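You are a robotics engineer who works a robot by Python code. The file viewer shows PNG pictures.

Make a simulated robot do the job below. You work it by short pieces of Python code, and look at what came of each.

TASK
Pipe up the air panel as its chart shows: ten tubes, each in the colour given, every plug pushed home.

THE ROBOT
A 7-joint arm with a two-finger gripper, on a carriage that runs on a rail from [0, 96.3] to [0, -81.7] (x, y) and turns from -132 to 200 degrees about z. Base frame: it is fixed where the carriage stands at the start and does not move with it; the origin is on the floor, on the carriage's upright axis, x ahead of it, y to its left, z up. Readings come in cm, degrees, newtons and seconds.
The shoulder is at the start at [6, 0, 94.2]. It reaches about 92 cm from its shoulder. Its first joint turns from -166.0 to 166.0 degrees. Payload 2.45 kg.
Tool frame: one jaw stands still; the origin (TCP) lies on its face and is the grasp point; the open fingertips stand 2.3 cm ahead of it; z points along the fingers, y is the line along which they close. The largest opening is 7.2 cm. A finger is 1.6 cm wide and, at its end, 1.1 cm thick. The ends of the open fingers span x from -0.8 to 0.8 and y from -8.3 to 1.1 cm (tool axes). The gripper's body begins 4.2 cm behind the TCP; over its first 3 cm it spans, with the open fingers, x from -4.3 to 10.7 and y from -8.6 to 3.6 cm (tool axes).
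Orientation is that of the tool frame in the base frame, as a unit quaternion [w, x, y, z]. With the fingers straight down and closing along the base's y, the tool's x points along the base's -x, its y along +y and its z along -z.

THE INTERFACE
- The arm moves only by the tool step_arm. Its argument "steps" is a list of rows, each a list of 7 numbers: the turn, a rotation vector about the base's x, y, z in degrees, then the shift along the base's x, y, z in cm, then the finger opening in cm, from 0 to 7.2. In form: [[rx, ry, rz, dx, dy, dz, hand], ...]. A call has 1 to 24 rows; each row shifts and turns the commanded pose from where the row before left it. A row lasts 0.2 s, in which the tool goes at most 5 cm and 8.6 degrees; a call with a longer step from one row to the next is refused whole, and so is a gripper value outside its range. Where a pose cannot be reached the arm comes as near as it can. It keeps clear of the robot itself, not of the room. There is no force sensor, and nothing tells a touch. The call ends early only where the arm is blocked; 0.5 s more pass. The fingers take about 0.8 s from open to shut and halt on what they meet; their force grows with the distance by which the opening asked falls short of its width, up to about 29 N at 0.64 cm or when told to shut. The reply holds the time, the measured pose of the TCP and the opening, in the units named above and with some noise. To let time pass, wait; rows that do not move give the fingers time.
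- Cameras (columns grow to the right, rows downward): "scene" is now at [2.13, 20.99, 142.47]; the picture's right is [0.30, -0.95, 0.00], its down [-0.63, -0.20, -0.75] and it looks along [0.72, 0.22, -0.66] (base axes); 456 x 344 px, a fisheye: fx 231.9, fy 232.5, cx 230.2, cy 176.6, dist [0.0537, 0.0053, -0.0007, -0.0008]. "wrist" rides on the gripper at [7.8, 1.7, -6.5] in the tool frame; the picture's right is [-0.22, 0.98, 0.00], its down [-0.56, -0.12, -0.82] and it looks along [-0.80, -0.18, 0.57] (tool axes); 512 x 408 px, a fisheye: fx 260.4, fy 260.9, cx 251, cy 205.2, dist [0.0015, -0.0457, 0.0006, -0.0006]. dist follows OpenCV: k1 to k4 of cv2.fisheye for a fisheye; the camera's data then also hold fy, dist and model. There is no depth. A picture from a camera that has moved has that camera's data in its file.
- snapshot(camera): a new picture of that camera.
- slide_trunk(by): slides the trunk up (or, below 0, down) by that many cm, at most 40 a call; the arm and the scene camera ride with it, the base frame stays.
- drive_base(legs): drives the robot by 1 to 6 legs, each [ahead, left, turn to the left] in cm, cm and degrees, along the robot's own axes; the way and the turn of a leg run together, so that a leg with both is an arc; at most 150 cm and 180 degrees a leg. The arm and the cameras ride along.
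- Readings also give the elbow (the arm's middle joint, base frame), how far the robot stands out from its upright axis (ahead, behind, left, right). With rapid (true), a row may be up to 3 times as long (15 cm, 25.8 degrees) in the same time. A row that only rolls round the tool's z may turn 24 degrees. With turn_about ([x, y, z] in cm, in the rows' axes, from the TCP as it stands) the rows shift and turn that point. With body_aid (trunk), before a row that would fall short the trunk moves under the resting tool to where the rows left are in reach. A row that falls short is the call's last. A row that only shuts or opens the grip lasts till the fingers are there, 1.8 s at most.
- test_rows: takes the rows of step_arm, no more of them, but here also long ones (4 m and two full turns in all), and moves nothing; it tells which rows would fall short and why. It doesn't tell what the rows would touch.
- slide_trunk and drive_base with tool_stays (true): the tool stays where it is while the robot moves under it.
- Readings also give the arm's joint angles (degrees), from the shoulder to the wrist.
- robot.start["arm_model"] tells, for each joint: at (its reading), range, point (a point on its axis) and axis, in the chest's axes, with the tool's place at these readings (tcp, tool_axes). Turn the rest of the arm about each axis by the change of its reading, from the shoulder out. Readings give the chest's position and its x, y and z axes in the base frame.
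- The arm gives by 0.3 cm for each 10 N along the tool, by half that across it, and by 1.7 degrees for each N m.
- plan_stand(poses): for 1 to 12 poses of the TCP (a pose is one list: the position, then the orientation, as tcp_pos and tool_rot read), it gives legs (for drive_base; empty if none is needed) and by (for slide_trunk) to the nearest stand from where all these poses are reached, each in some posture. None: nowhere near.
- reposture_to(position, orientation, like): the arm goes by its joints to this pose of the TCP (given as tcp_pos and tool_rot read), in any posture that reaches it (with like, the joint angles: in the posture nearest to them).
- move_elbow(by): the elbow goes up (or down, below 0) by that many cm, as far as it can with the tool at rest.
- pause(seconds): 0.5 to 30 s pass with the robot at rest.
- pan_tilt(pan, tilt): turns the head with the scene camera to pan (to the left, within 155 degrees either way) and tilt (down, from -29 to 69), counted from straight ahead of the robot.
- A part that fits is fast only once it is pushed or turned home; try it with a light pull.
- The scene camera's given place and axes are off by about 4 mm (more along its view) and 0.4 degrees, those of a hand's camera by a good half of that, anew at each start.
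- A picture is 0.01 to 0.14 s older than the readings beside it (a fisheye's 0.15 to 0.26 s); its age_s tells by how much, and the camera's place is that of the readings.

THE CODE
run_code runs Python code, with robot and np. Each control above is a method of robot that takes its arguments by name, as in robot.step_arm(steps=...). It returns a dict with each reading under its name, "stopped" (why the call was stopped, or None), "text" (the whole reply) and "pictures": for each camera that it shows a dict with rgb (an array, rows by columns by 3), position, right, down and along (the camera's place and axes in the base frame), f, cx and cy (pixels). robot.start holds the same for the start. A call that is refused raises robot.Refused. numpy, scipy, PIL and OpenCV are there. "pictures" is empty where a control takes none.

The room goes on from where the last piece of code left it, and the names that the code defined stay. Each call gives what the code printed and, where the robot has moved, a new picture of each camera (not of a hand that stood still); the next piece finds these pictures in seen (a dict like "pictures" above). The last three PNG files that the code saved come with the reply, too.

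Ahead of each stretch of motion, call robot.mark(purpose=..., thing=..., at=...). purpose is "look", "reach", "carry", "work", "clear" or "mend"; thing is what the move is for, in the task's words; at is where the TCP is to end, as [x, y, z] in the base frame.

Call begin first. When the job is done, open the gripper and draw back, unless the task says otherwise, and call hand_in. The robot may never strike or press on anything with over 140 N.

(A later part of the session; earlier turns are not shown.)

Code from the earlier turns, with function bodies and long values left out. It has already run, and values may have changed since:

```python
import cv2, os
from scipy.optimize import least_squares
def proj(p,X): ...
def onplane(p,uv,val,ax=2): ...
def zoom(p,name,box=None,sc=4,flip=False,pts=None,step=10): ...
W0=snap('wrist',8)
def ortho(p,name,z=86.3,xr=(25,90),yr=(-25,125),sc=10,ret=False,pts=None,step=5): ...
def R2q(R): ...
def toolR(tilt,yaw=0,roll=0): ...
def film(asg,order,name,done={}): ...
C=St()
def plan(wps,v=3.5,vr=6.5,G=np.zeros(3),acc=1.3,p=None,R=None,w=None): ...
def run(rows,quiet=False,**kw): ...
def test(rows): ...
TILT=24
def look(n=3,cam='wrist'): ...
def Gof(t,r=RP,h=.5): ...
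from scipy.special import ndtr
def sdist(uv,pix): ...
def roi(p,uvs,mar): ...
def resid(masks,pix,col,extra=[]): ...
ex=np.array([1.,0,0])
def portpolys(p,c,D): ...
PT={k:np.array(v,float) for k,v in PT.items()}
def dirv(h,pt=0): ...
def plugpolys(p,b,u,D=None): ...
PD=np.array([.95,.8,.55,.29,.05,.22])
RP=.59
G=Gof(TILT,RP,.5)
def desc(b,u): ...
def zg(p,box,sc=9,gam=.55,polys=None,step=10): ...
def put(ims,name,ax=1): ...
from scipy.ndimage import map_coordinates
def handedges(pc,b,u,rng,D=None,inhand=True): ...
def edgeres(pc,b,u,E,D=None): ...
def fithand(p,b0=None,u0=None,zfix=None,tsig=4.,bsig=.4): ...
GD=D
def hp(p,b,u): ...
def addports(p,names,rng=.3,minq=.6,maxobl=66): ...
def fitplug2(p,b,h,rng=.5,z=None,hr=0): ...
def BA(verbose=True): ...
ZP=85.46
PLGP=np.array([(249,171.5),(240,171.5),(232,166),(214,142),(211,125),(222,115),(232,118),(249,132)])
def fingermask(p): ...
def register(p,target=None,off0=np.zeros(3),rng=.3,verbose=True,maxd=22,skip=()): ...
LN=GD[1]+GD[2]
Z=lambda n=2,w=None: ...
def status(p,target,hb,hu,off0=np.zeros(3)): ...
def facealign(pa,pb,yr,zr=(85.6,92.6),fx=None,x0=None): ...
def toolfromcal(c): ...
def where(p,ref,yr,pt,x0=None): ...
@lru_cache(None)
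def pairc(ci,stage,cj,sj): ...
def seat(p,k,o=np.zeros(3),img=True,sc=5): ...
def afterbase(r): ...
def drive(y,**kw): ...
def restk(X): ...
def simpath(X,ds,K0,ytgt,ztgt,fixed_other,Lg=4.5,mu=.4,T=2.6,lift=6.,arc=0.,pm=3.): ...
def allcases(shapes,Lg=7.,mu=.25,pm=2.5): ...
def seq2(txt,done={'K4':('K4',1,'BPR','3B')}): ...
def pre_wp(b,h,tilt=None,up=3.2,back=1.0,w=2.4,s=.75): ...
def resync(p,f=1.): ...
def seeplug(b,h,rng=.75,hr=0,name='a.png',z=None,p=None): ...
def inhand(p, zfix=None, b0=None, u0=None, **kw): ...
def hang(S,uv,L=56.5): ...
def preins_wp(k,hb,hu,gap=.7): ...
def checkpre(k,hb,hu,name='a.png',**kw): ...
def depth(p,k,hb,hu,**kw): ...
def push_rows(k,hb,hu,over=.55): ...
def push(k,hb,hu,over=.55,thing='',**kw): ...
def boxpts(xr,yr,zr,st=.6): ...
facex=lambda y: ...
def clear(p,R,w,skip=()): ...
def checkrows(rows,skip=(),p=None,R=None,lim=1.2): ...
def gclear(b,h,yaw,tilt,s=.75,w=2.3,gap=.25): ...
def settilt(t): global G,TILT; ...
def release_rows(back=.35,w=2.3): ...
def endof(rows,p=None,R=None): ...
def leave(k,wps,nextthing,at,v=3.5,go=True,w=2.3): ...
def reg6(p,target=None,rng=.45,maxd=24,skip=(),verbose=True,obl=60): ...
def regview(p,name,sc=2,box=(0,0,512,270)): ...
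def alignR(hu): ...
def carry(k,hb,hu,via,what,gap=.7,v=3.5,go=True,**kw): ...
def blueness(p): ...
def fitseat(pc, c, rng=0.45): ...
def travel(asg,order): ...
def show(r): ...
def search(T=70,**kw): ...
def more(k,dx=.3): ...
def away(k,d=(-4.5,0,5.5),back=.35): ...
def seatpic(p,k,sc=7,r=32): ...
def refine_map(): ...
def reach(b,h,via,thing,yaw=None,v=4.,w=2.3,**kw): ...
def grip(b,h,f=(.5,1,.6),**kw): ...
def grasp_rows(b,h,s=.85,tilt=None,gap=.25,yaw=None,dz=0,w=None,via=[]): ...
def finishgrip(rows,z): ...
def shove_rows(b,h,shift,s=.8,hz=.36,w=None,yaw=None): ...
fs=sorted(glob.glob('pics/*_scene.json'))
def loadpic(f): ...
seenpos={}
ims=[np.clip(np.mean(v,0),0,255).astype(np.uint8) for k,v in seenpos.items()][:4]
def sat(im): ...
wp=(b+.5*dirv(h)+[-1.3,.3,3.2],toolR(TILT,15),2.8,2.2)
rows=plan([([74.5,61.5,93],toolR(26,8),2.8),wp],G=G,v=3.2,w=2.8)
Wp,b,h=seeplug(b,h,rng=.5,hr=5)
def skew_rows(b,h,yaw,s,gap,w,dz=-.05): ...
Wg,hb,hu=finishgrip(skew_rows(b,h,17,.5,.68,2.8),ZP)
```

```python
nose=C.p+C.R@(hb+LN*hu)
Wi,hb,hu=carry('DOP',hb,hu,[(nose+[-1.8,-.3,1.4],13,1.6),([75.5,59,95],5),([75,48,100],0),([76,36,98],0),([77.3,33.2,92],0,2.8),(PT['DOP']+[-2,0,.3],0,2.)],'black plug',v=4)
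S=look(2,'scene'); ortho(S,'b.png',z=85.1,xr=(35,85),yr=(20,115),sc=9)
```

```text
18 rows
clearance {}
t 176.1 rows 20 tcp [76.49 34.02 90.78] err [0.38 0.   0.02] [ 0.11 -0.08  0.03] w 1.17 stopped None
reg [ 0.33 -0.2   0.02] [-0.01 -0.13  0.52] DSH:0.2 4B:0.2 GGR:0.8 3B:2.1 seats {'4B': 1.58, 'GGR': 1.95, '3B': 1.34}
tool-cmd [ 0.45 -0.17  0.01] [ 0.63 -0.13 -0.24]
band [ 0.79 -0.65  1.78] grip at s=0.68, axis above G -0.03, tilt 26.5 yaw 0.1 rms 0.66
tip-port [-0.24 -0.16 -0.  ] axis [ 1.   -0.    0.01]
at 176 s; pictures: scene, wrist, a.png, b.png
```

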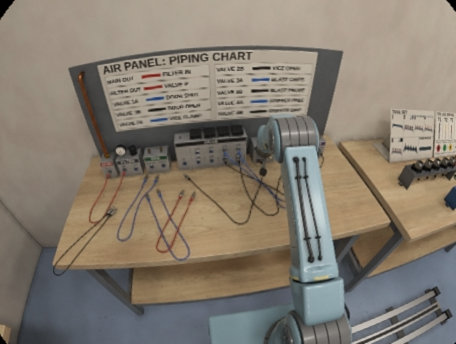

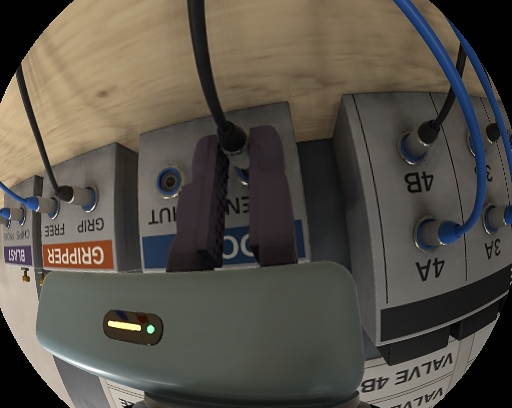

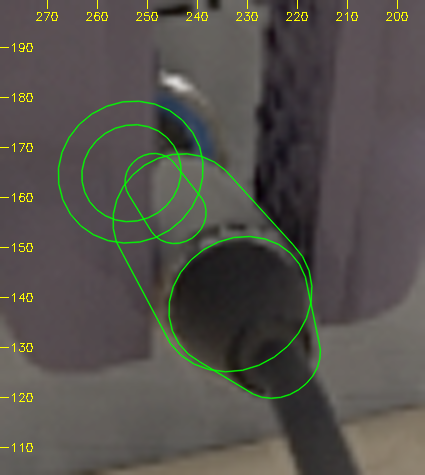

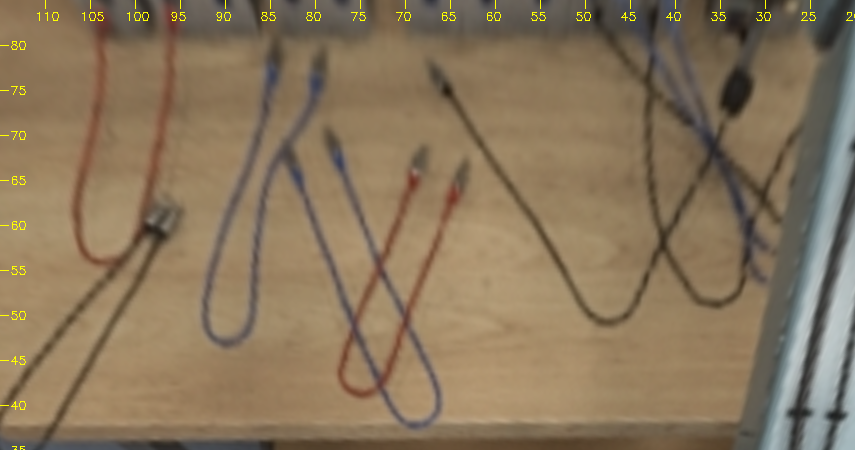

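```python
def fitseat(pc,c,rng=.45):
    def polys(x):
        cc=c+[0,x[0]-1,x[1]-1]; return portpolys(pc,cc,PD)[:2],plugpolys(pc,cc-[x[2],0,0],ex,np.r_[GD[0],min(GD[1],x[2]+.04),GD[2:]]),cc
    def f(x,pix,col,sg):
        a,b,cc=polys(x); m=[ndtr(-sdist(q,pix)/sg) for q in a+b[1:3]]
        band=ndtr(-(sdist(b[2],pix)-22/np.linalg.norm(cc-pc['position']))/sg)*m[2]
        return resid([m[0],m[1],m[2],band,m[3]],pix,col)
    x0=np.array([1,1,2.0]); px=260/np.linalg.norm(c-pc['position']); a,b,cc=polys(x0); pix,col=roi(pc,[a[0],b[1]],2+.25*px)
    if len(pix)<40: return None
    gs=np.arange(-rng,rng+.01,.15); sc_=sorted(((np.sum(f(x0+[i,j,0],pix,col,1.)**2)*(1+.15*(i*i+j*j)/.2),i,j) for i in gs for j in gs))
    best=None
    for x in (x0,x0+[sc_[0][1],sc_[0][2],0]):
        r=least_squares(lambda x:np.r_[f(x,pix,col,.8),(x[2]-2.0)*40],x,diff_step=.004,loss='soft_l1',f_scale=8,max_nfev=12)
        if best is None or r.cost<best.cost: best=r
    x=best.x; a,b,cc=polys(x); pix,col=roi(pc,[a[0],b[1]],2.5)
    if len(pix)<40: return None
    r=least_squares(lambda x:np.r_[f(x,pix,col,.65),(x[2]-2.0)*15],x,diff_step=.004,loss='soft_l1',f_scale=8,max_nfev=12); x=r.x
    q=1-np.sum(r.fun**2)/np.sum((col-col.mean(0))**2)
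    if x[2]<1.72: q=0
    return polys(x)[2],q,x[2]
def arcfit(p,k):
    """offset (y,z) of the visible arc of the aimed-at collar from where the registration puts it"""
    pc=p['pc']; bl=blueness(p); c=PT[k]; ang=np.linspace(0,2*np.pi,90); gs=np.arange(-.3,.301,.015); best=None
    ring=lambda r:c+r*np.stack([0*ang,np.cos(ang),np.sin(ang)],1)
    uv=proj(pc,ring(.78)); vis=(uv[:,0]<246)&(sdist(PLGP.astype(float),uv)>1)&(uv[:,0]>230)
    if vis.sum()<6: return None
    sm=lambda X:map_coordinates(bl,proj(pc,X)[:,::-1].T,order=1).mean()
    o=max((np.array([0,i,j]) for i in gs for j in gs),key=lambda o:sm(ring(.72)[vis]+o)-sm(ring(.88)[vis]+o)-.05*np.linalg.norm(o)); return o[1:],int(vis.sum())
PANO=np.array([.1,-.05,0])
reg6(Wi,'DOP'); resync(Wi); tp,tR=toolfromcal(Wi['pc']); print('tip-port',tp+tR@(hb+LN*hu)-PT['DOP'],arcfit(Wi,'DOP'))
put([zg(Wi,(195,105,280,200),5,.6,polys=hp(Wi,hb,hu)+portpolys(Wi['pc'],PT['DOP'],PD)[1:3])],'a.png')
```

```text
reg [ 0.15 -0.07  0.02] [ 0.   -0.01  0.07] DSH:0.0 GGR:0.2 3B:0.4 seats {'GGR': 1.95, '3B': 1.86}
tool-cmd [-0.18  0.09  0.  ] [-0.11  0.01  0.06]
tip-port [-0.42 -0.07  0.  ] (array([-0.09,  0.  ]), 9)
at 176 s; pictures: a.png
```

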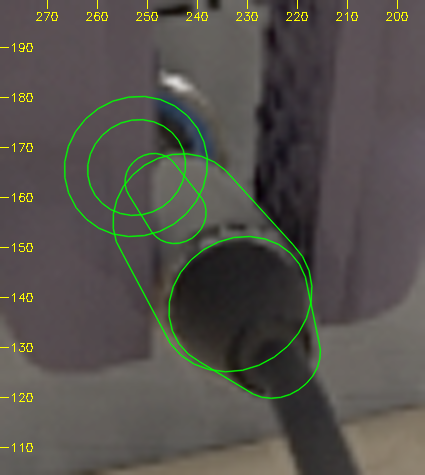

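```python
Wh,d=push('DOP',hb,hu,over=.62,thing='K2'); put([zg(Wh,(205,110,260,190),4)],'a.png')
```

```text
t 178.0 rows 9 tcp [78.59 34.24 90.77] err [-0.36  0.23 -0.  ] [-0.39  0.44 -0.33] w 1.17 stopped None
reg [ 0.08 -0.06 -0.02] [0.   0.01 0.02] DSH:0.0 GGR:0.3 seats {'GGR': 1.91}
band(no slip) 1.95, slip -0.16, lateral [0.03 0.04] give [-0.5  -0.02 -0.01] pitch 0.38
at 178 s; pictures: scene, wrist, a.png
```

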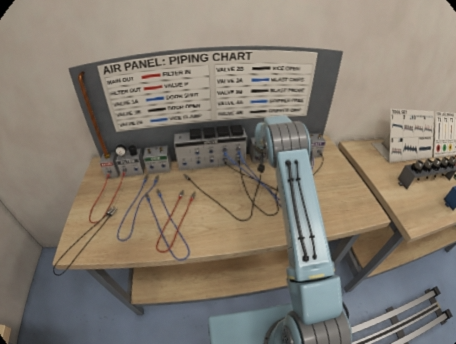

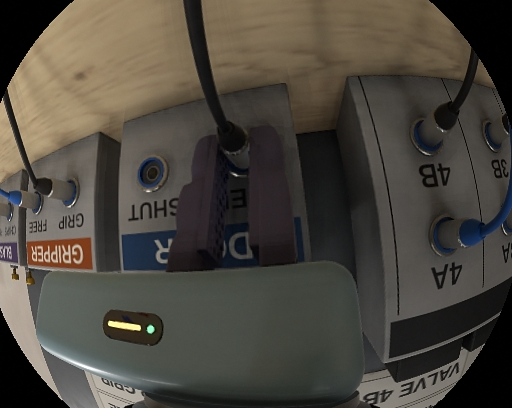

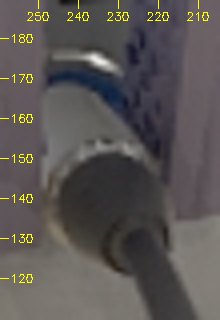

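```python
b=np.array([74.2,65.0,ZP]);h=33; gclear(b,h,h,27)
leave('DOP',[([74,35.5,97.5],toolR(TILT,2),2.3),([72.5,48,99.5],toolR(TILT,10),2.3),([73,61,94.5],toolR(TILT,26),2.3),pre_wp(b,h,w=2.3)+(2.2,)],'black tube from DOOR OPEN, free plug',b+[0,.6,2],v=4.2)
Wp,b,h=seeplug(b,h,rng=.75,hr=8)
```

```text
33 27 {}
clearance {'fix': (0.53, 'block25', 3), 'mov': (0.53, 'block25', 3)}
t 183.3 rows 18 tcp [73.06 65.35 90.58] err [0.21 0.17 0.01] [-0.36 -0.25  0.11] w 2.31 stopped None
reg [-0.18  0.02  0.07] [-0.03 -0.06  0.05] P:0.3 1B:0.1 VOP:0.1 2B:0.1 VCL:0.1 FOUT:0.2 seats {}
plug [74.21 65.05 85.46] heading 33.2 q 0.91
at 183 s; pictures: scene, wrist, a.png
```

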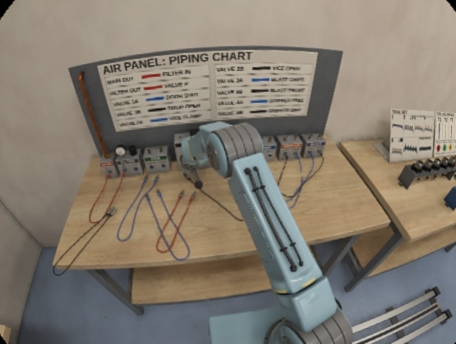

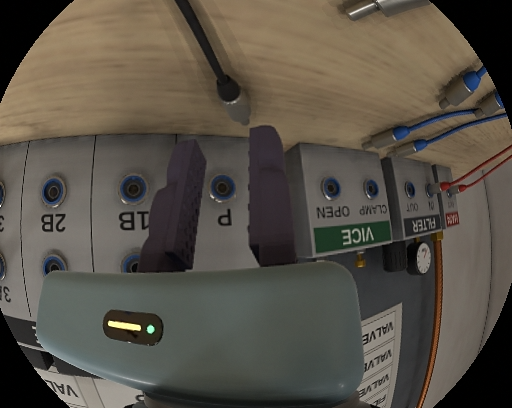

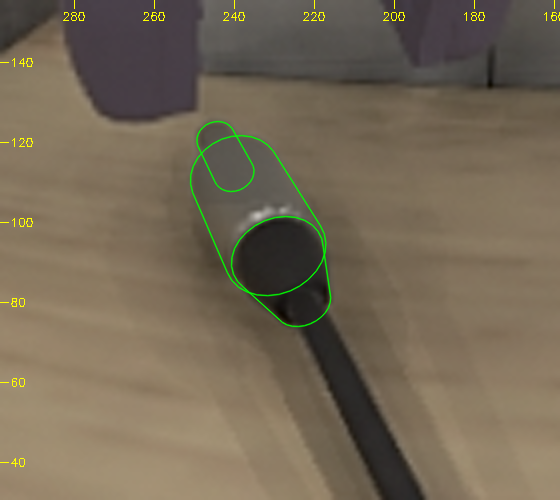

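```python
Wg,hb,hu=grip(b,h)
nose=C.p+C.R@(hb+LN*hu)
Wi,hb,hu=carry('1B',hb,hu,[(nose+[-.2,-1.2,1.5],26,1.8),(PT['1B']+[-2.2,.5,.1],3,2.2)],'black plug'); print(arcfit(Wi,'1B'))
```

```text
tool-cmd [-0.17 -0.05 -0.06] [-0.4  -0.23  0.02]
clearance {}
t 185.9 rows 9 tcp [74.06 65.82 87.49] err [0.21 0.24 0.17] [ 0.17 -0.47  0.  ] w 1.16 stopped None
reg [-0.21  0.02  0.  ] [-0.02 -0.02  0.06] 1B:0.1 VOP:0.1 2B:0.1 VCL:0.1 FOUT:0.2 seats {}
tool-cmd [-0.12  0.24  0.04] tip over bench 0.14
band [ 0.68 -0.68  1.81] grip at s=0.57, axis above G 0.01, tilt 25.7 yaw 0.3 rms 0.49
9 rows
clearance {}
t 188.2 rows 11 tcp [76.2  61.23 90.86] err [0.32 0.28 0.14] [-0.08  0.02  0.33] w 1.16 stopped None
reg [-0.04 -0.02  0.14] [-0.01 -0.09  0.07] 2B:0.2 P:0.2 3B:0.1 VOP:0.5 4B:0.3 seats {'3B': 1.97, '4B': 1.94}
tool-cmd [-0.04  0.23  0.06] [-0.08  0.12  0.19]
band [ 0.68 -0.69  1.81] grip at s=0.56, axis above G 0.01, tilt 25.8 yaw 0.2 rms 0.51
tip-port [-0.74  0.24  0.05] axis [1.   0.01 0.01]
(array([-0.06,  0.05]), 21)
at 188 s; pictures: scene, wrist, b.png, a.png
```

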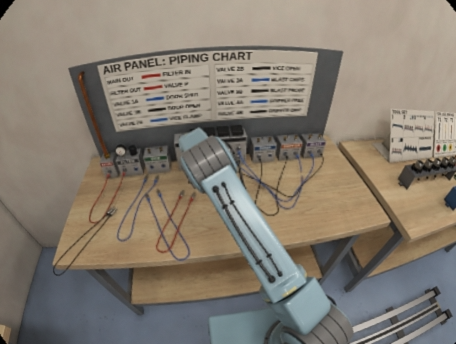

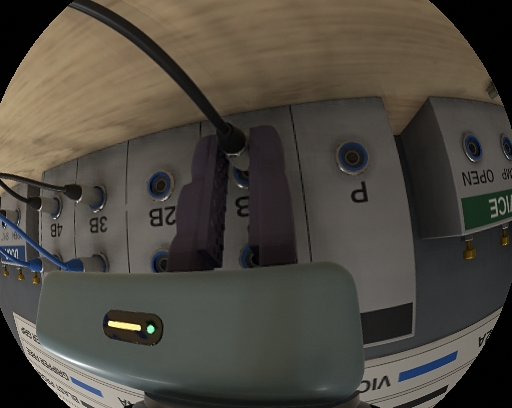

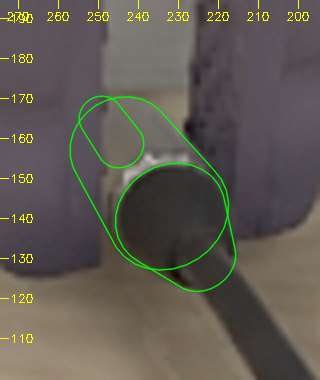

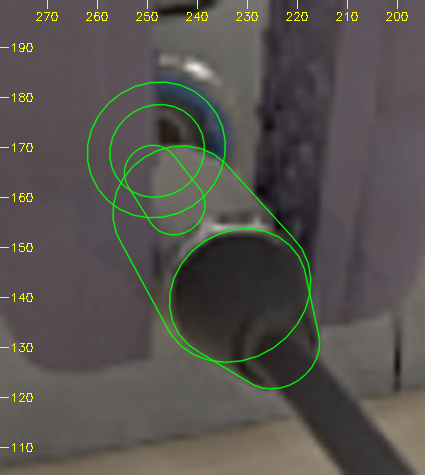

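```python
Wh,d=push('1B',hb,hu,over=.62,thing='K2'); put([zg(Wh,(205,110,260,190),4)],'a.png')
done={'K4':2,'R2':2,'B3':2,'K3':2,'B4':2,'K2':2}
fixc={'K4':('K4',1,'BPR','3B'),'R2':('R2',0,'MAIN','FIN'),'B3':('B3',1,'BCH','3A'),'K3':('K3',0,'4B','GGR'),'B4':('B4',0,'4A','GFR'),'K2':('K2',1,'DOP','1B')}
res5=search(T=25); film(res5[0][1],res5[0][2],'b.png',done=done)
```

```text
t 190.3 rows 10 tcp [78.66 60.96 90.8 ] err [-0.07  0.    0.08] [-0.09  0.52 -0.14] w 1.16 stopped None
reg [-0.15 -0.07  0.09] [ 0.   -0.01  0.02] 2B:0.1 P:0.0 3B:0.3 seats {'3B': 1.91}
band(no slip) 1.86, slip 0.02, lateral [0.08 0.04] give [-0.41 -0.06  0.  ] pitch 0.52
67.1 406 B1R>1A B1L>DSH R1L>FOUT R1R>P K1R>VOP K1L>2B B2R>2A B2L>VCL
67.2 409 B1L>1A B1R>DSH R1L>FOUT R1R>P K1R>VOP K1L>2B B2R>2A B2L>VCL
70.1 412 B1R>1A B1L>DSH R1L>FOUT R1R>P K1R>VOP K1L>2B B2L>2A B2R>VCL
at 190 s; pictures: scene, wrist, a.png, b.png
```

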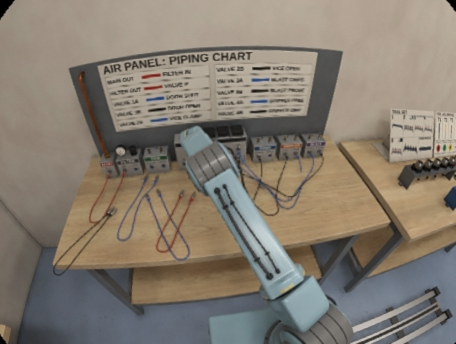

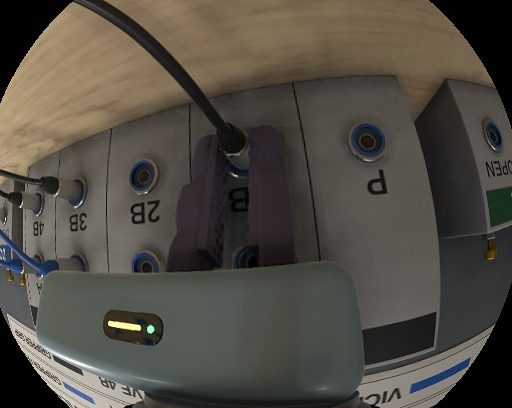

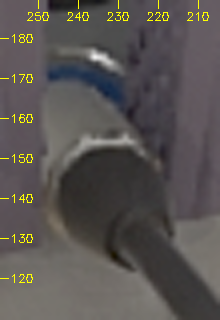

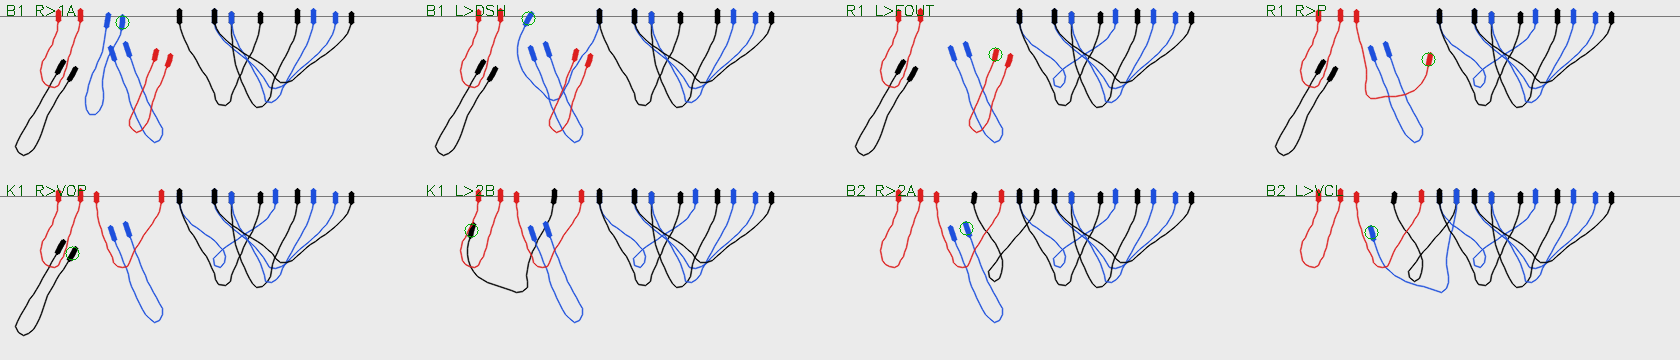

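```python
Wa=away('1B',(-4.5,2.5,5.3)); put([seatpic(Wa,'1B',6)],'a.png')
def pose(g,t,yaw): R=toolR(t,yaw); return (np.array(g)-R@Gof(t,RP,.5)).tolist()+R2q(R)
for t in(26,28):
    print(robot.plan_stand(poses=[pose([78.3,84.4,85.4],t,-8),pose([79.8,28.2,88.85],t,0),pose([79.8,60.3,93.85],t,0)])['text'])
pc=Wa['pc']
for b0,h0 in[((76.3,79.2),-10),((77.3,84.3),-8)]: print(proj(pc,[*b0,ZP]),fitplug2(pc,np.array([*b0,ZP]),h0,rng=.75,hr=10))
```

```text
clearance {}
t 193.0 rows 12 tcp [74.29 63.63 95.87] err [ 0.41 -0.08 -0.15] [-0.11 -0.09 -0.03] w 2.32 stopped None
reg [-0.08  0.01  0.03] [0.01 0.   0.16] 1B:0.3 1A:0.3 2B:0.2 P:0.1 2A:0.4 3B:0.2 VOP:0.3 4B:0.4 seats {'1B': 2.01, '3B': 1.91, '4B': 1.9}
tool-cmd [ 0.04 -0.07 -0.2 ] [-0.02 -0.04 -0.17]
legs: None
by: None
legs: None
by: None
[[447.77  35.36]] (array([76.45, 81.13, 85.46]), np.float64(22.66626491751776), np.float64(0.714326386568858))
[[479.42  53.71]] (array([78.37, 85.57, 85.46]), np.float64(-5.401817906884073), np.float64(0.7540532384015692))
at 193 s; pictures: scene, wrist, a.png
```

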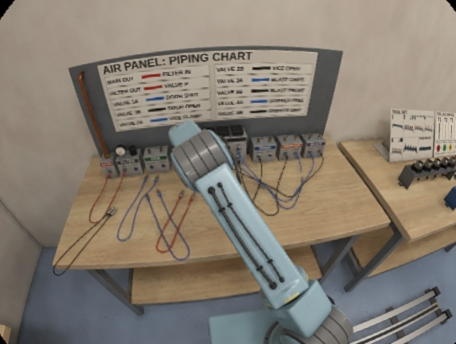

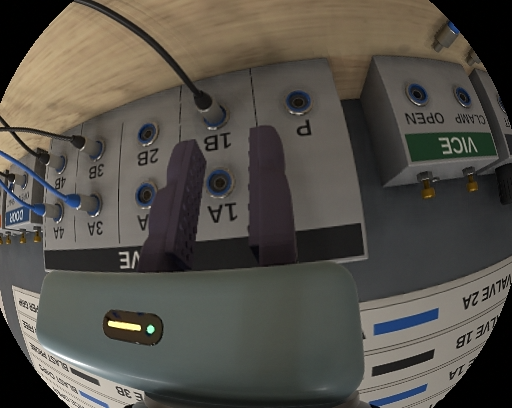

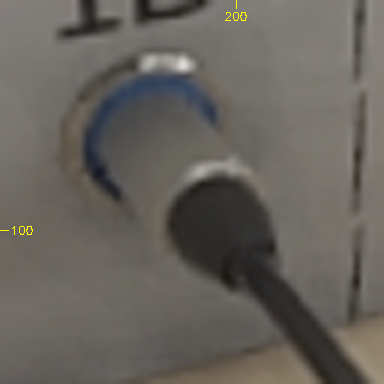

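```python
b=np.array([76.2,79.3,ZP]);h=-10; settilt(24)
robot.mark(purpose='reach',thing='blue tube before VICE, right plug',at=[76.2,80,87.4])
drive(62)
reach(b,h,[],'blue tube before VICE, right plug',v=3)
Wp,b,h=seeplug(b,h,rng=1.,hr=8)
S=look(2,'scene'); ortho(S,'b.png',z=85.1,xr=(35,85),yr=(45,120),sc=9)
```

```text
t 194.9 base [0.52, 61.52, -0.6] tcp [74.42 84.38 95.84] stopped None trunk [-52.5, 6.5]
tcp-cmd [-0.3   0.17  0.02]
clearance {}
t 196.4 rows 7 tcp [75.29 80.81 90.59] err [-0.17  0.48  0.  ] [ 0.03  0.   -0.09] w 2.32 stopped None
reg [ 0.04 -0.07  0.04] [ 0.03 -0.02  0.18] VOP:0.1 FOUT:0.1 P:0.2 1B:0.3 seats {'1B': 1.92}
plug [75.71 80.21 85.46] heading -10.0 q 0.64
at 196 s; pictures: scene, wrist, a.png, b.png
```

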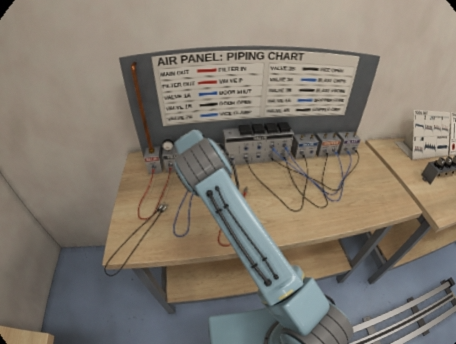

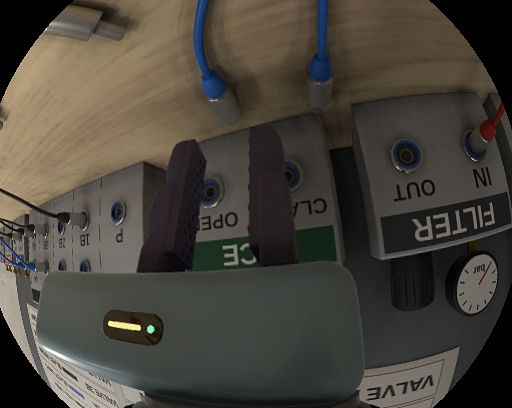

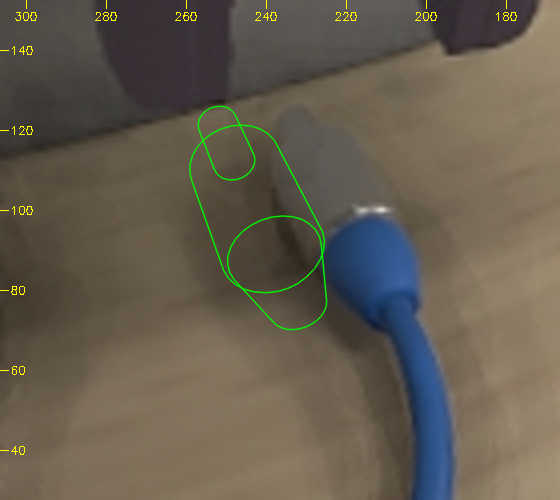

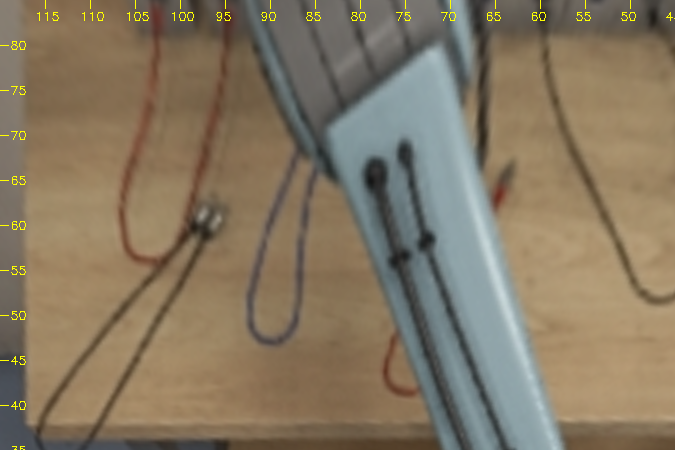

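```python
def refit(p,uvb,uvt,z=None,name='a.png'):
    pc=p['pc']; z=z or ZP; b=onplane(pc,uvb,z)[0]; t=onplane(pc,uvt,z)[0]; h=np.degrees(np.arctan2(*(t-b)[1::-1])); print('by eye',b,round(h,1),'length %.2f'%np.linalg.norm(t-b))
    for rg in(2.5,1.5,1.5):
        E=handedges(pc,b,dirv(h),rg,None,False)
        r=least_squares(lambda x:edgeres(pc,b+[x[0]-1,x[1]-1,0],dirv(h+20*(x[2]-1)),E),[1.,1,1],diff_step=.004,loss='cauchy'); b=b+[r.x[0]-1,r.x[1]-1,0]; h=h+20*(r.x[2]-1)
    print('plug',b,round(h,1)); uv=np.clip(proj(pc,b)[0].astype(int),[60,50],[450,340]); put([zg(p,(uv[0]-60,uv[1]-50,uv[0]+60,uv[1]+55),4,.8,polys=plugpolys(pc,b,dirv(h))[:3],step=20)],name); return b,h
b,h=refit(Wp,(213.5,88),(232.5,121))
```

```text
by eye [75.06 79.23 85.46] -10.1 length 3.48
plug [75.11 79.29 85.46] -11.0
at 196 s; pictures: a.png
```

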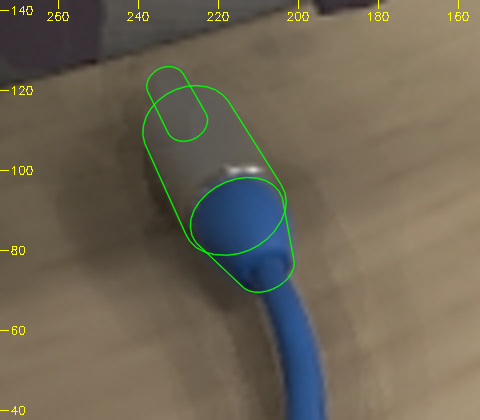

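```python
Wg,hb,hu=grip(b,h,f=(.8,1,.7))
nose=C.p+C.R@(hb+LN*hu)
Wi,hb,hu=carry('1A',hb,hu,[(nose+[-.8,.4,4],-10,2.5),([75,80,101],-8),([75,69,105],-3),([76.5,60.8,99],0,3.),(PT['1A']+[-2.2,0,.5],0,2.)],'blue plug',v=4); print(arcfit(Wi,'1A'))
S=look(2,'scene'); ortho(S,'b.png',z=85.1,xr=(35,85),yr=(45,120),sc=9)
```

```text
tool-cmd [-0.52  0.41 -0.05] [ 0.05 -0.04 -0.27]
clearance {}
t 199.1 rows 9 tcp [75.43 79.86 87.5 ] err [ 0.07 -0.03  0.16] [-0.01 -0.13 -0.01] w 1.13 stopped None
reg [-0.04 -0.04  0.11] [ 0.01 -0.06  0.11] VCL:0.1 FOUT:0.1 P:0.2 1B:0.2 seats {'1B': 1.94}
tool-cmd [-0.14 -0.17  0.08] tip over bench 0.18
band [ 0.8  -0.64  1.74] grip at s=0.67, axis above G 0.01, tilt 24.2 yaw 0.3 rms 0.59
19 rows
clearance {}
t 203.4 rows 21 tcp [76.41 60.99 95.67] err [ 0.34  0.08 -0.1 ] [-0.18  0.08 -0.27] w 1.13 stopped None
reg [-0.05  0.06 -0.06] [-0.02 -0.02  0.2 ] 1B:0.7 2A:0.4 2B:0.1 P:0.2 3B:0.5 VOP:0.2 4B:0.4 seats {'1B': 2.01, '3B': 1.89, '4B': 1.9}
tool-cmd [ 0.04  0.03 -0.1 ] [-0.18 -0.01 -0.32]
band [ 0.82 -0.62  1.73] grip at s=0.70, axis above G 0.03, tilt 23.0 yaw -0.2 rms 0.70
tip-port [-0.67  0.   -0.05] axis [ 1.   -0.    0.01]
(array([-0.06,  0.05]), 16)
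at 203 s; pictures: scene, wrist, a.png, b.png
```

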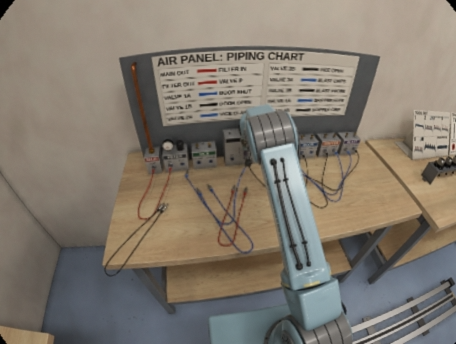

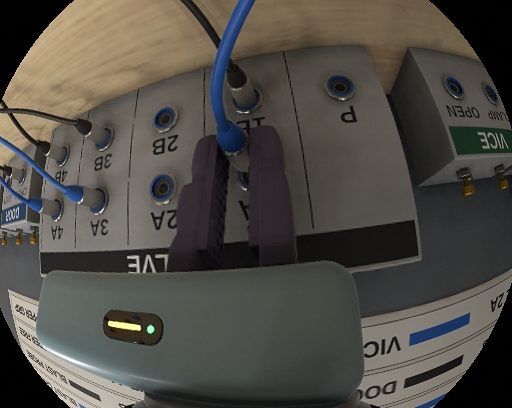

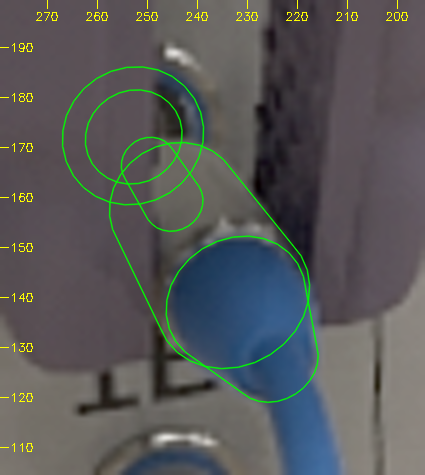

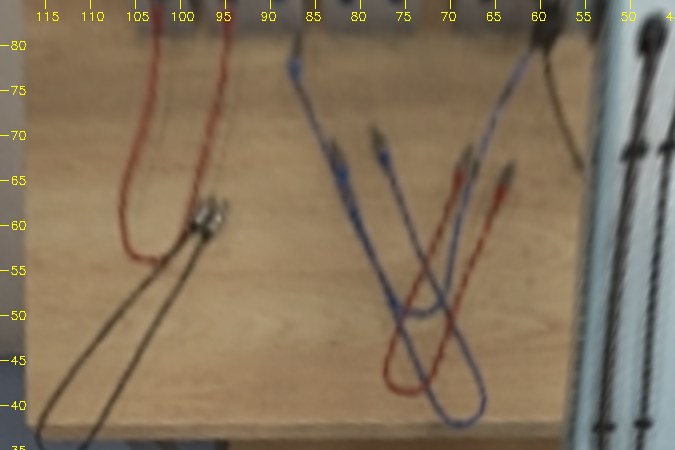

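```python
Wh,d=push('1A',hb,hu,over=.62,thing='B1'); put([zg(Wh,(205,110,260,190),4)],'a.png')
S=look(2,'scene'); ortho(S,'b.png',z=85.3,xr=(55,85),yr=(60,105),sc=14)
```

```text
t 205.3 rows 9 tcp [78.67 61.   95.77] err [-0.28  0.08  0.03] [-0.    0.72 -0.  ] w 1.13 stopped None
reg [-0.02  0.07  0.09] [-0.04  0.04  0.04] 2A:0.2 2B:0.2 P:0.1 3B:0.5 seats {'3B': 1.9}
band(no slip) 2.03, slip 0.01, lateral [ 0.04 -0.  ] give [-0.58 -0.04  0.01] pitch 0.60
at 205 s; pictures: scene, wrist, a.png, b.png
```

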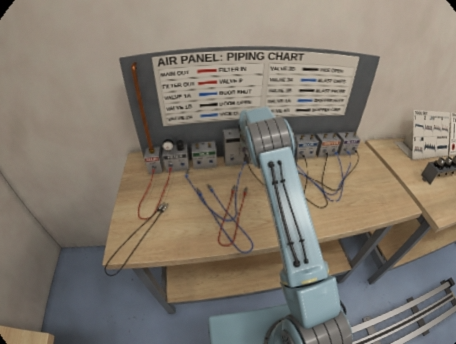

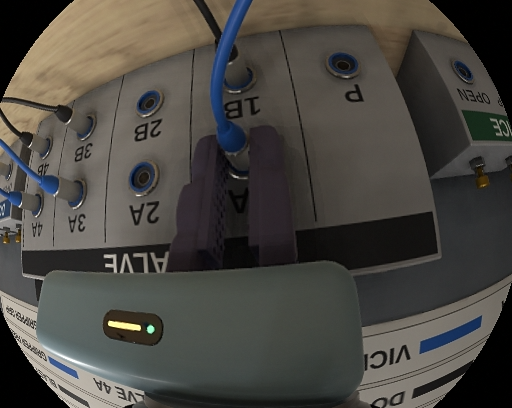

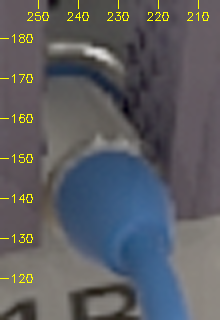

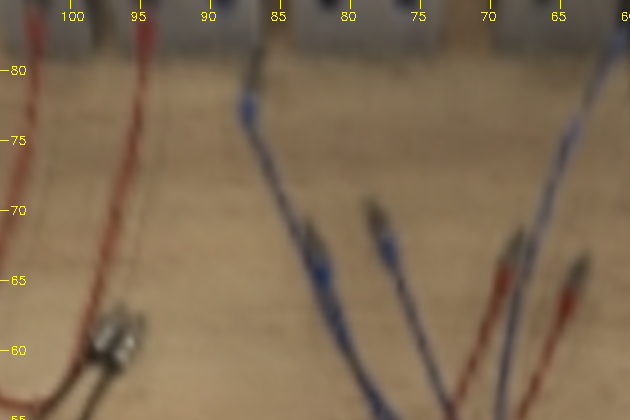

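```python
b=np.array([76.9,87.1,ZP]);h=-12; settilt(26); gclear(b,h,h,26)
wps=[([75.5,68,97],toolR(TILT,-3),2.3),([75.5,83,93.5],toolR(TILT,-10),2.3),pre_wp(b,h,w=2.3)+(2.2,)]
r1,r2=leave('1A',wps,'',b,go=False,v=4); print(test(r1+r2))
leave('1A',wps,'blue tube from VALVE 1A, free plug',b+[0,.6,2],v=4)
Wp,b,h=seeplug(b,h,rng=.5,hr=8)
```

```text
-12 26 {'body': (1.08, 'block85'), 'fix': (1.63, 'block85')}
clearance {'fix': (0.48, 'block39', 0), 'mov': (0.48, 'block39', 0)}
every row is in reach
clearance {'fix': (0.48, 'block39', 0), 'mov': (0.48, 'block39', 0)}
t 209.7 rows 15 tcp [76.32 88.09 90.65] err [ 0.2  -0.09  0.07] [-0.16  0.23  0.53] w 2.32 stopped None
reg [ 0.09 -0.04 -0.1 ] [ 0.02 -0.08  0.06] FIN:0.3 VOP:0.1 MAIN:1.5 seats {'FIN': 2.17, 'MAIN': 1.79}
plug [76.65 86.74 85.46] heading -10.0 q 0.73
at 210 s; pictures: scene, wrist, a.png
```

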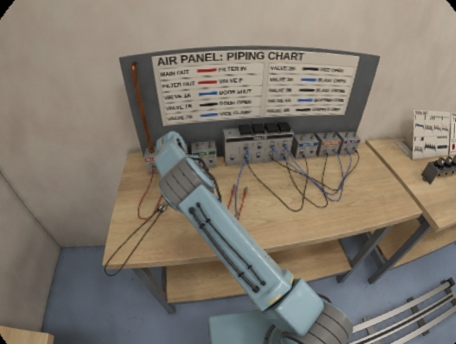

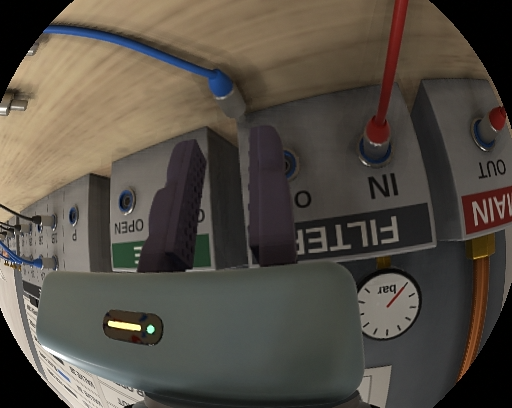

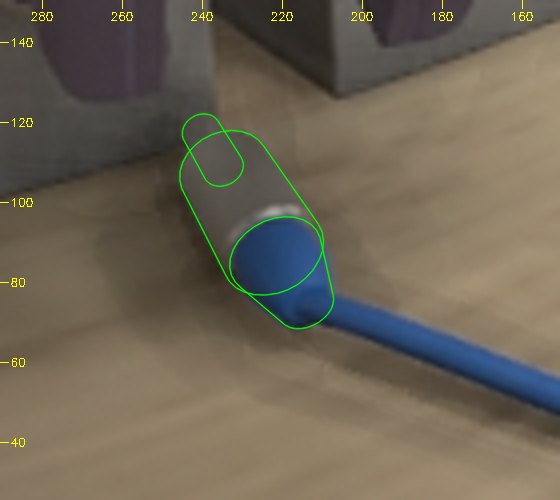

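```python
Wg,hb,hu=grip(b,h)
put([seatpic(Wp,'FIN',5),seatpic(Wg,'FIN',5)],'a.png')
tip=hb+LN*hu; nose=C.p+C.R@tip
rows=plan([(nose+[-1.8,.2,1.8],toolR(TILT,-10),0,1.8),([74,85,101],toolR(TILT,-5),0),([65,80,122],toolR(36,0),0),([61,70,134],toolR(45,0),0)],G=tip,v=4.3,acc=1.)
print(len(rows),test(rows)); checkrows(rows)
robot.mark(purpose='carry',thing='blue plug to DOOR SHUT',at=[76.2,28.8,90.8])
run(rows); S=look(1,'scene'); zoom(S,'c.png',(150,100,330,270),4,step=20)
```

```text
tool-cmd [ 0.02 -0.13  0.1 ] [-0.25  0.26  0.31]
clearance {}
t 212.3 rows 9 tcp [76.94 87.44 87.54] err [0.14 0.07 0.21] [ 0.04 -0.35  0.03] w 1.15 stopped None
reg [ 0.03 -0.05  0.11] [ 0.02 -0.02  0.11] FOUT:4.0 FIN:1.6 VOP:0.1 seats {'FIN': 1.89}
tool-cmd [ 0.03 -0.03  0.05] tip over bench 0.15
band [ 1.06 -0.61  1.59] grip at s=0.99, axis above G 0.01, tilt 26.5 yaw 0.6 rms 0.45
18 every row is in reach
clearance {}
t 216.4 rows 18 tcp [ 57.39  70.49 134.68] err [ 0.19 -0.09 -0.05] [ 0.32 -0.03  0.13] w 1.15 stopped None
at 217 s; pictures: scene, wrist, b.png, a.png, c.png
```

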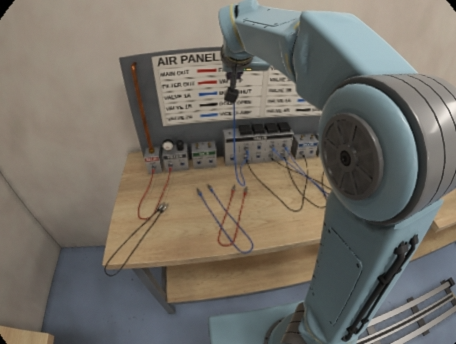

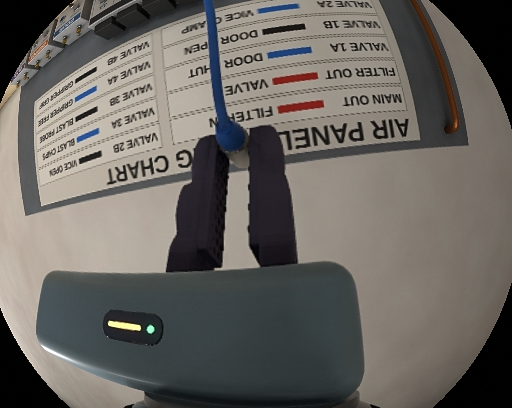

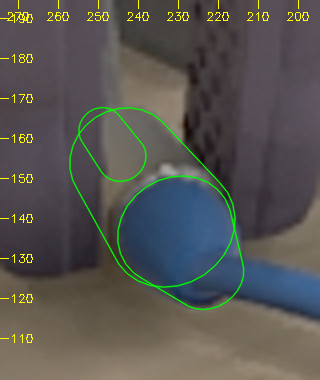

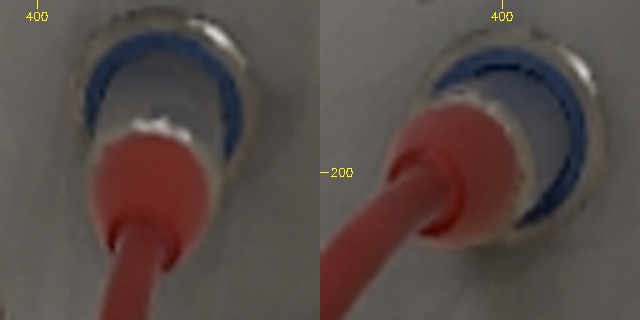

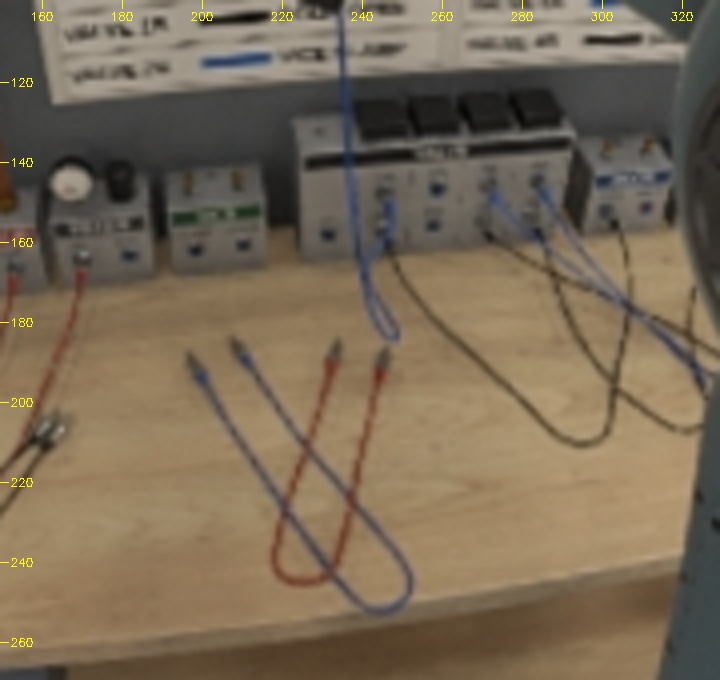

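```python
drive(46)
wps=[([60,42,123],toolR(37,0),0),([67,31,104],toolR(TILT+2,0),0),([76,28.2,93],toolR(TILT,0),0,3.),(PT['DSH']+[-2.4,0,.5],toolR(TILT,0),0,2.),preins_wp('DSH',hb,hu,1.0)]
rows=plan(wps,G=tip,v=4.2,acc=.9); print(len(rows),test(rows)); checkrows(rows,skip=('DSH',))
run(rows+Z(2)); Wi,hb,hu=checkpre('DSH',hb,hu,rng=.6); print(arcfit(Wi,'DSH'))
S=look(2,'scene'); ortho(S,'b.png',z=85.1,xr=(35,85),yr=(20,115),sc=9)
```

```text
t 219.2 base [0.14, 46.55, -0.6] tcp [ 57.42  55.15 134.79] stopped None trunk [-52.5, 6.5]
tcp-cmd [ 0.26 -0.09  0.06]
22 every row is in reach
clearance {}
t 224.4 rows 24 tcp [76.38 28.66 90.7 ] err [ 0.25 -0.09 -0.08] [ 0.39  0.14 -0.15] w 1.15 stopped None
reg [ 0.2  -0.07  0.04] [0.01 0.02 0.1 ] DOP:0.4 GGR:1.7 4B:0.3 seats {'DOP': 1.76, 'GGR': 2.03, '4B': 1.82}
tool-cmd [ 0.13 -0.17 -0.1 ] [ 0.21  0.25 -0.24]
band [ 1.05 -0.62  1.6 ] grip at s=0.98, axis above G 0.02, tilt 26.0 yaw -0.0 rms 0.54
tip-port [-0.88 -0.2  -0.1 ] axis [ 1.  0. -0.]
(array([-0.12,  0.08]), 8)
at 224 s; pictures: scene, wrist, a.png, b.png
```

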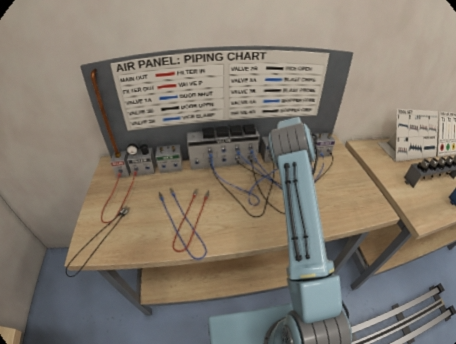

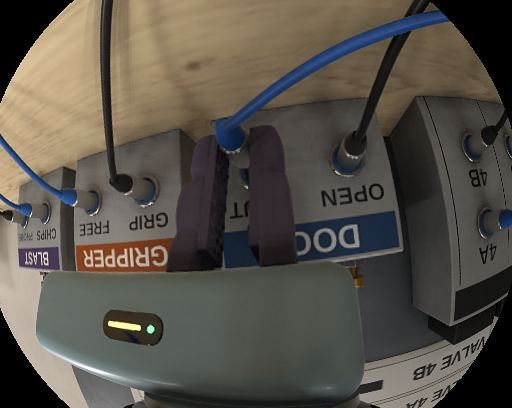

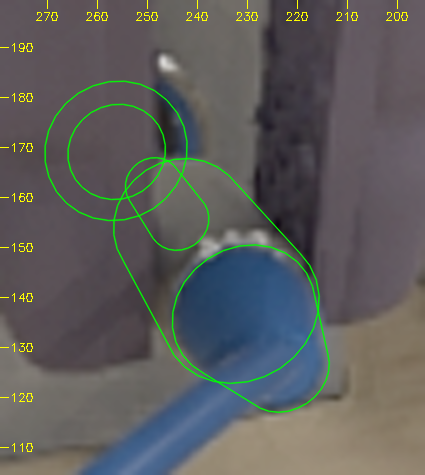

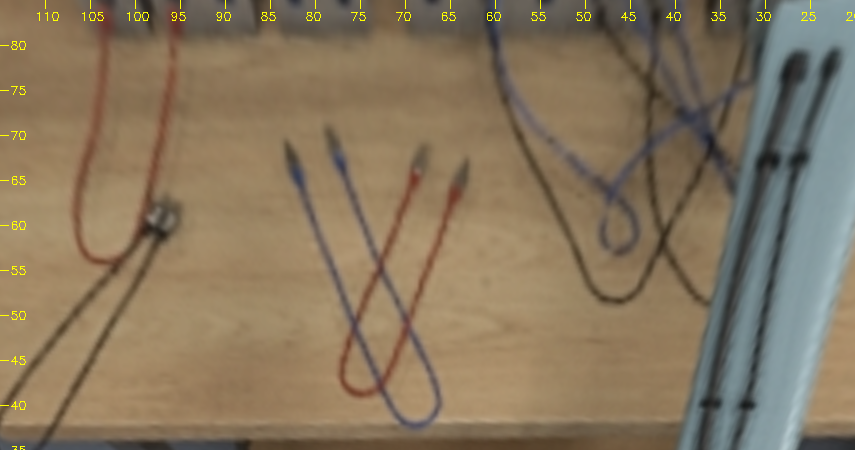

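```python
C.p=C.p+[-.05,.09,-.02]
Wh,d=push('DSH',hb,hu,over=.62,thing='B1'); put([zg(Wh,(205,110,260,190),4)],'a.png')
```

```text
t 226.5 rows 10 tcp [78.81 28.78 90.85] err [-0.48  0.01  0.08] [ 0.66  0.95 -0.32] w 1.15 stopped None
reg [ 0.11 -0.02 -0.1 ] [ 0.02 -0.03  0.12] GGR:0.2 4B:0.4 seats {'GGR': 1.99, '4B': 1.87}
band(no slip) 2.02, slip -0.11, lateral [ 0.06 -0.02] give [-0.57 -0.04  0.01] pitch 0.89
at 227 s; pictures: scene, wrist, a.png
```

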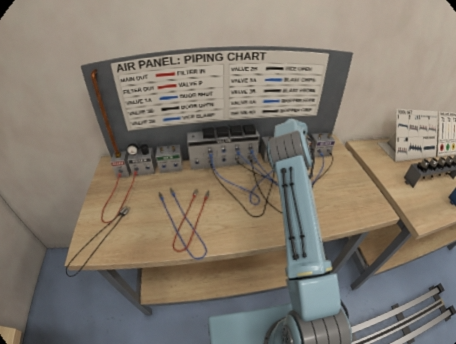

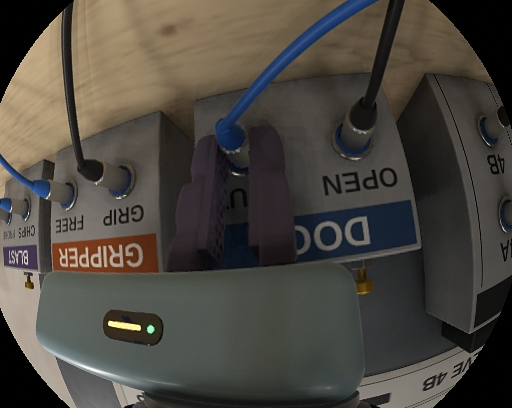

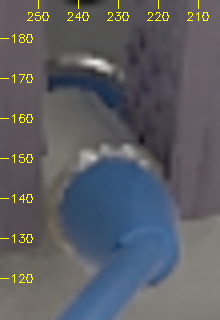

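```python
Wa=away('DSH',(-6.3,0,7.2),back=.4)
put([seatpic(Wa,k,6,24) for k in('4B','DOP','DSH','GGR','GFR')],'a.png')
```

```text
clearance {}
t 229.3 rows 12 tcp [72.84 29.11 98.3 ] err [0.25 0.09 0.33] [ 0.51 -0.11  0.35] w 2.3 stopped None
reg [ 0.21 -0.07 -0.  ] [-0.01 -0.02  0.07] DOP:0.5 GGR:0.5 4B:0.6 BCH:0.7 3B:0.7 seats {'DOP': 2.06, 'GGR': 2.04, '4B': 1.92, 'BCH': 1.86, '3B': 1.85}
tool-cmd [ 0.07 -0.05  0.18] [ 0.44 -0.04  0.15]
at 229 s; pictures: scene, wrist, a.png
```

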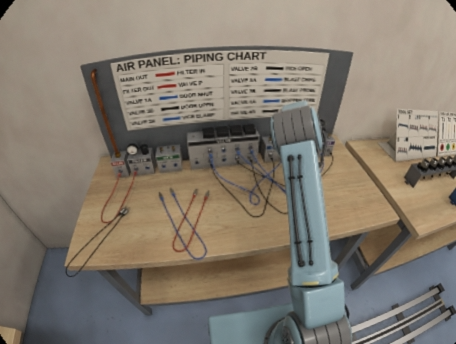

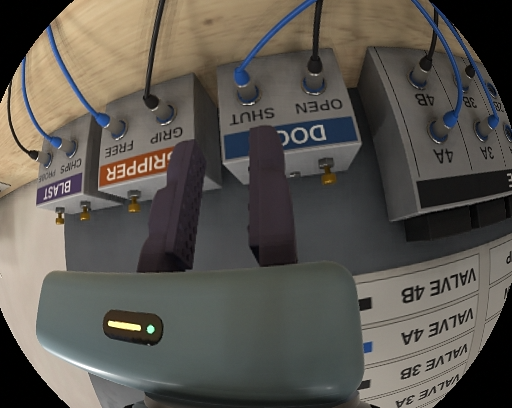

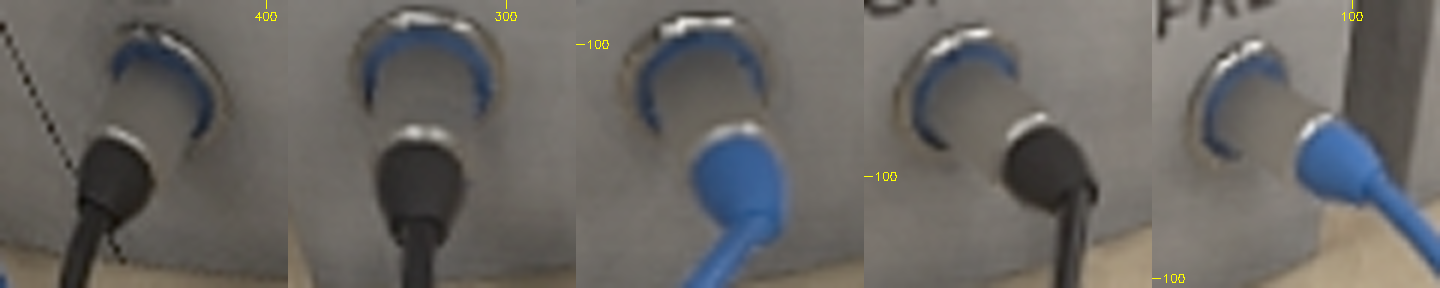

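```python
b=np.array([65.3,68.2,ZP]);h=-20; settilt(24)
robot.mark(purpose='reach',thing='last red tube, left plug',at=[65.5,68.8,87.4])
drive(74)
reach(b,h,[([67,66,94.5],-12)],'last red tube, left plug',v=3.6)
Wp,b,h=seeplug(b,h,rng=.5,hr=8)
```

```text
t 231.5 base [-0.17, 74.28, -0.8] tcp [72.68 56.52 98.24] stopped None trunk [-52.5, 6.5]
tcp-cmd [-0.01  0.15  0.09]
clearance {}
t 233.7 rows 11 tcp [64.78 69.59 90.66] err [0.03 0.24 0.07] [ 0.21 -0.19  0.03] w 2.3 stopped None
reg [ 0.02 -0.04  0.06] [0.04 0.   0.12] P:0.2 VOP:0.2 VCL:0.2 2B:0.3 seats {}
plug [64.45 68.55 85.46] heading -20.6 q 0.72
at 234 s; pictures: scene, wrist, a.png
```

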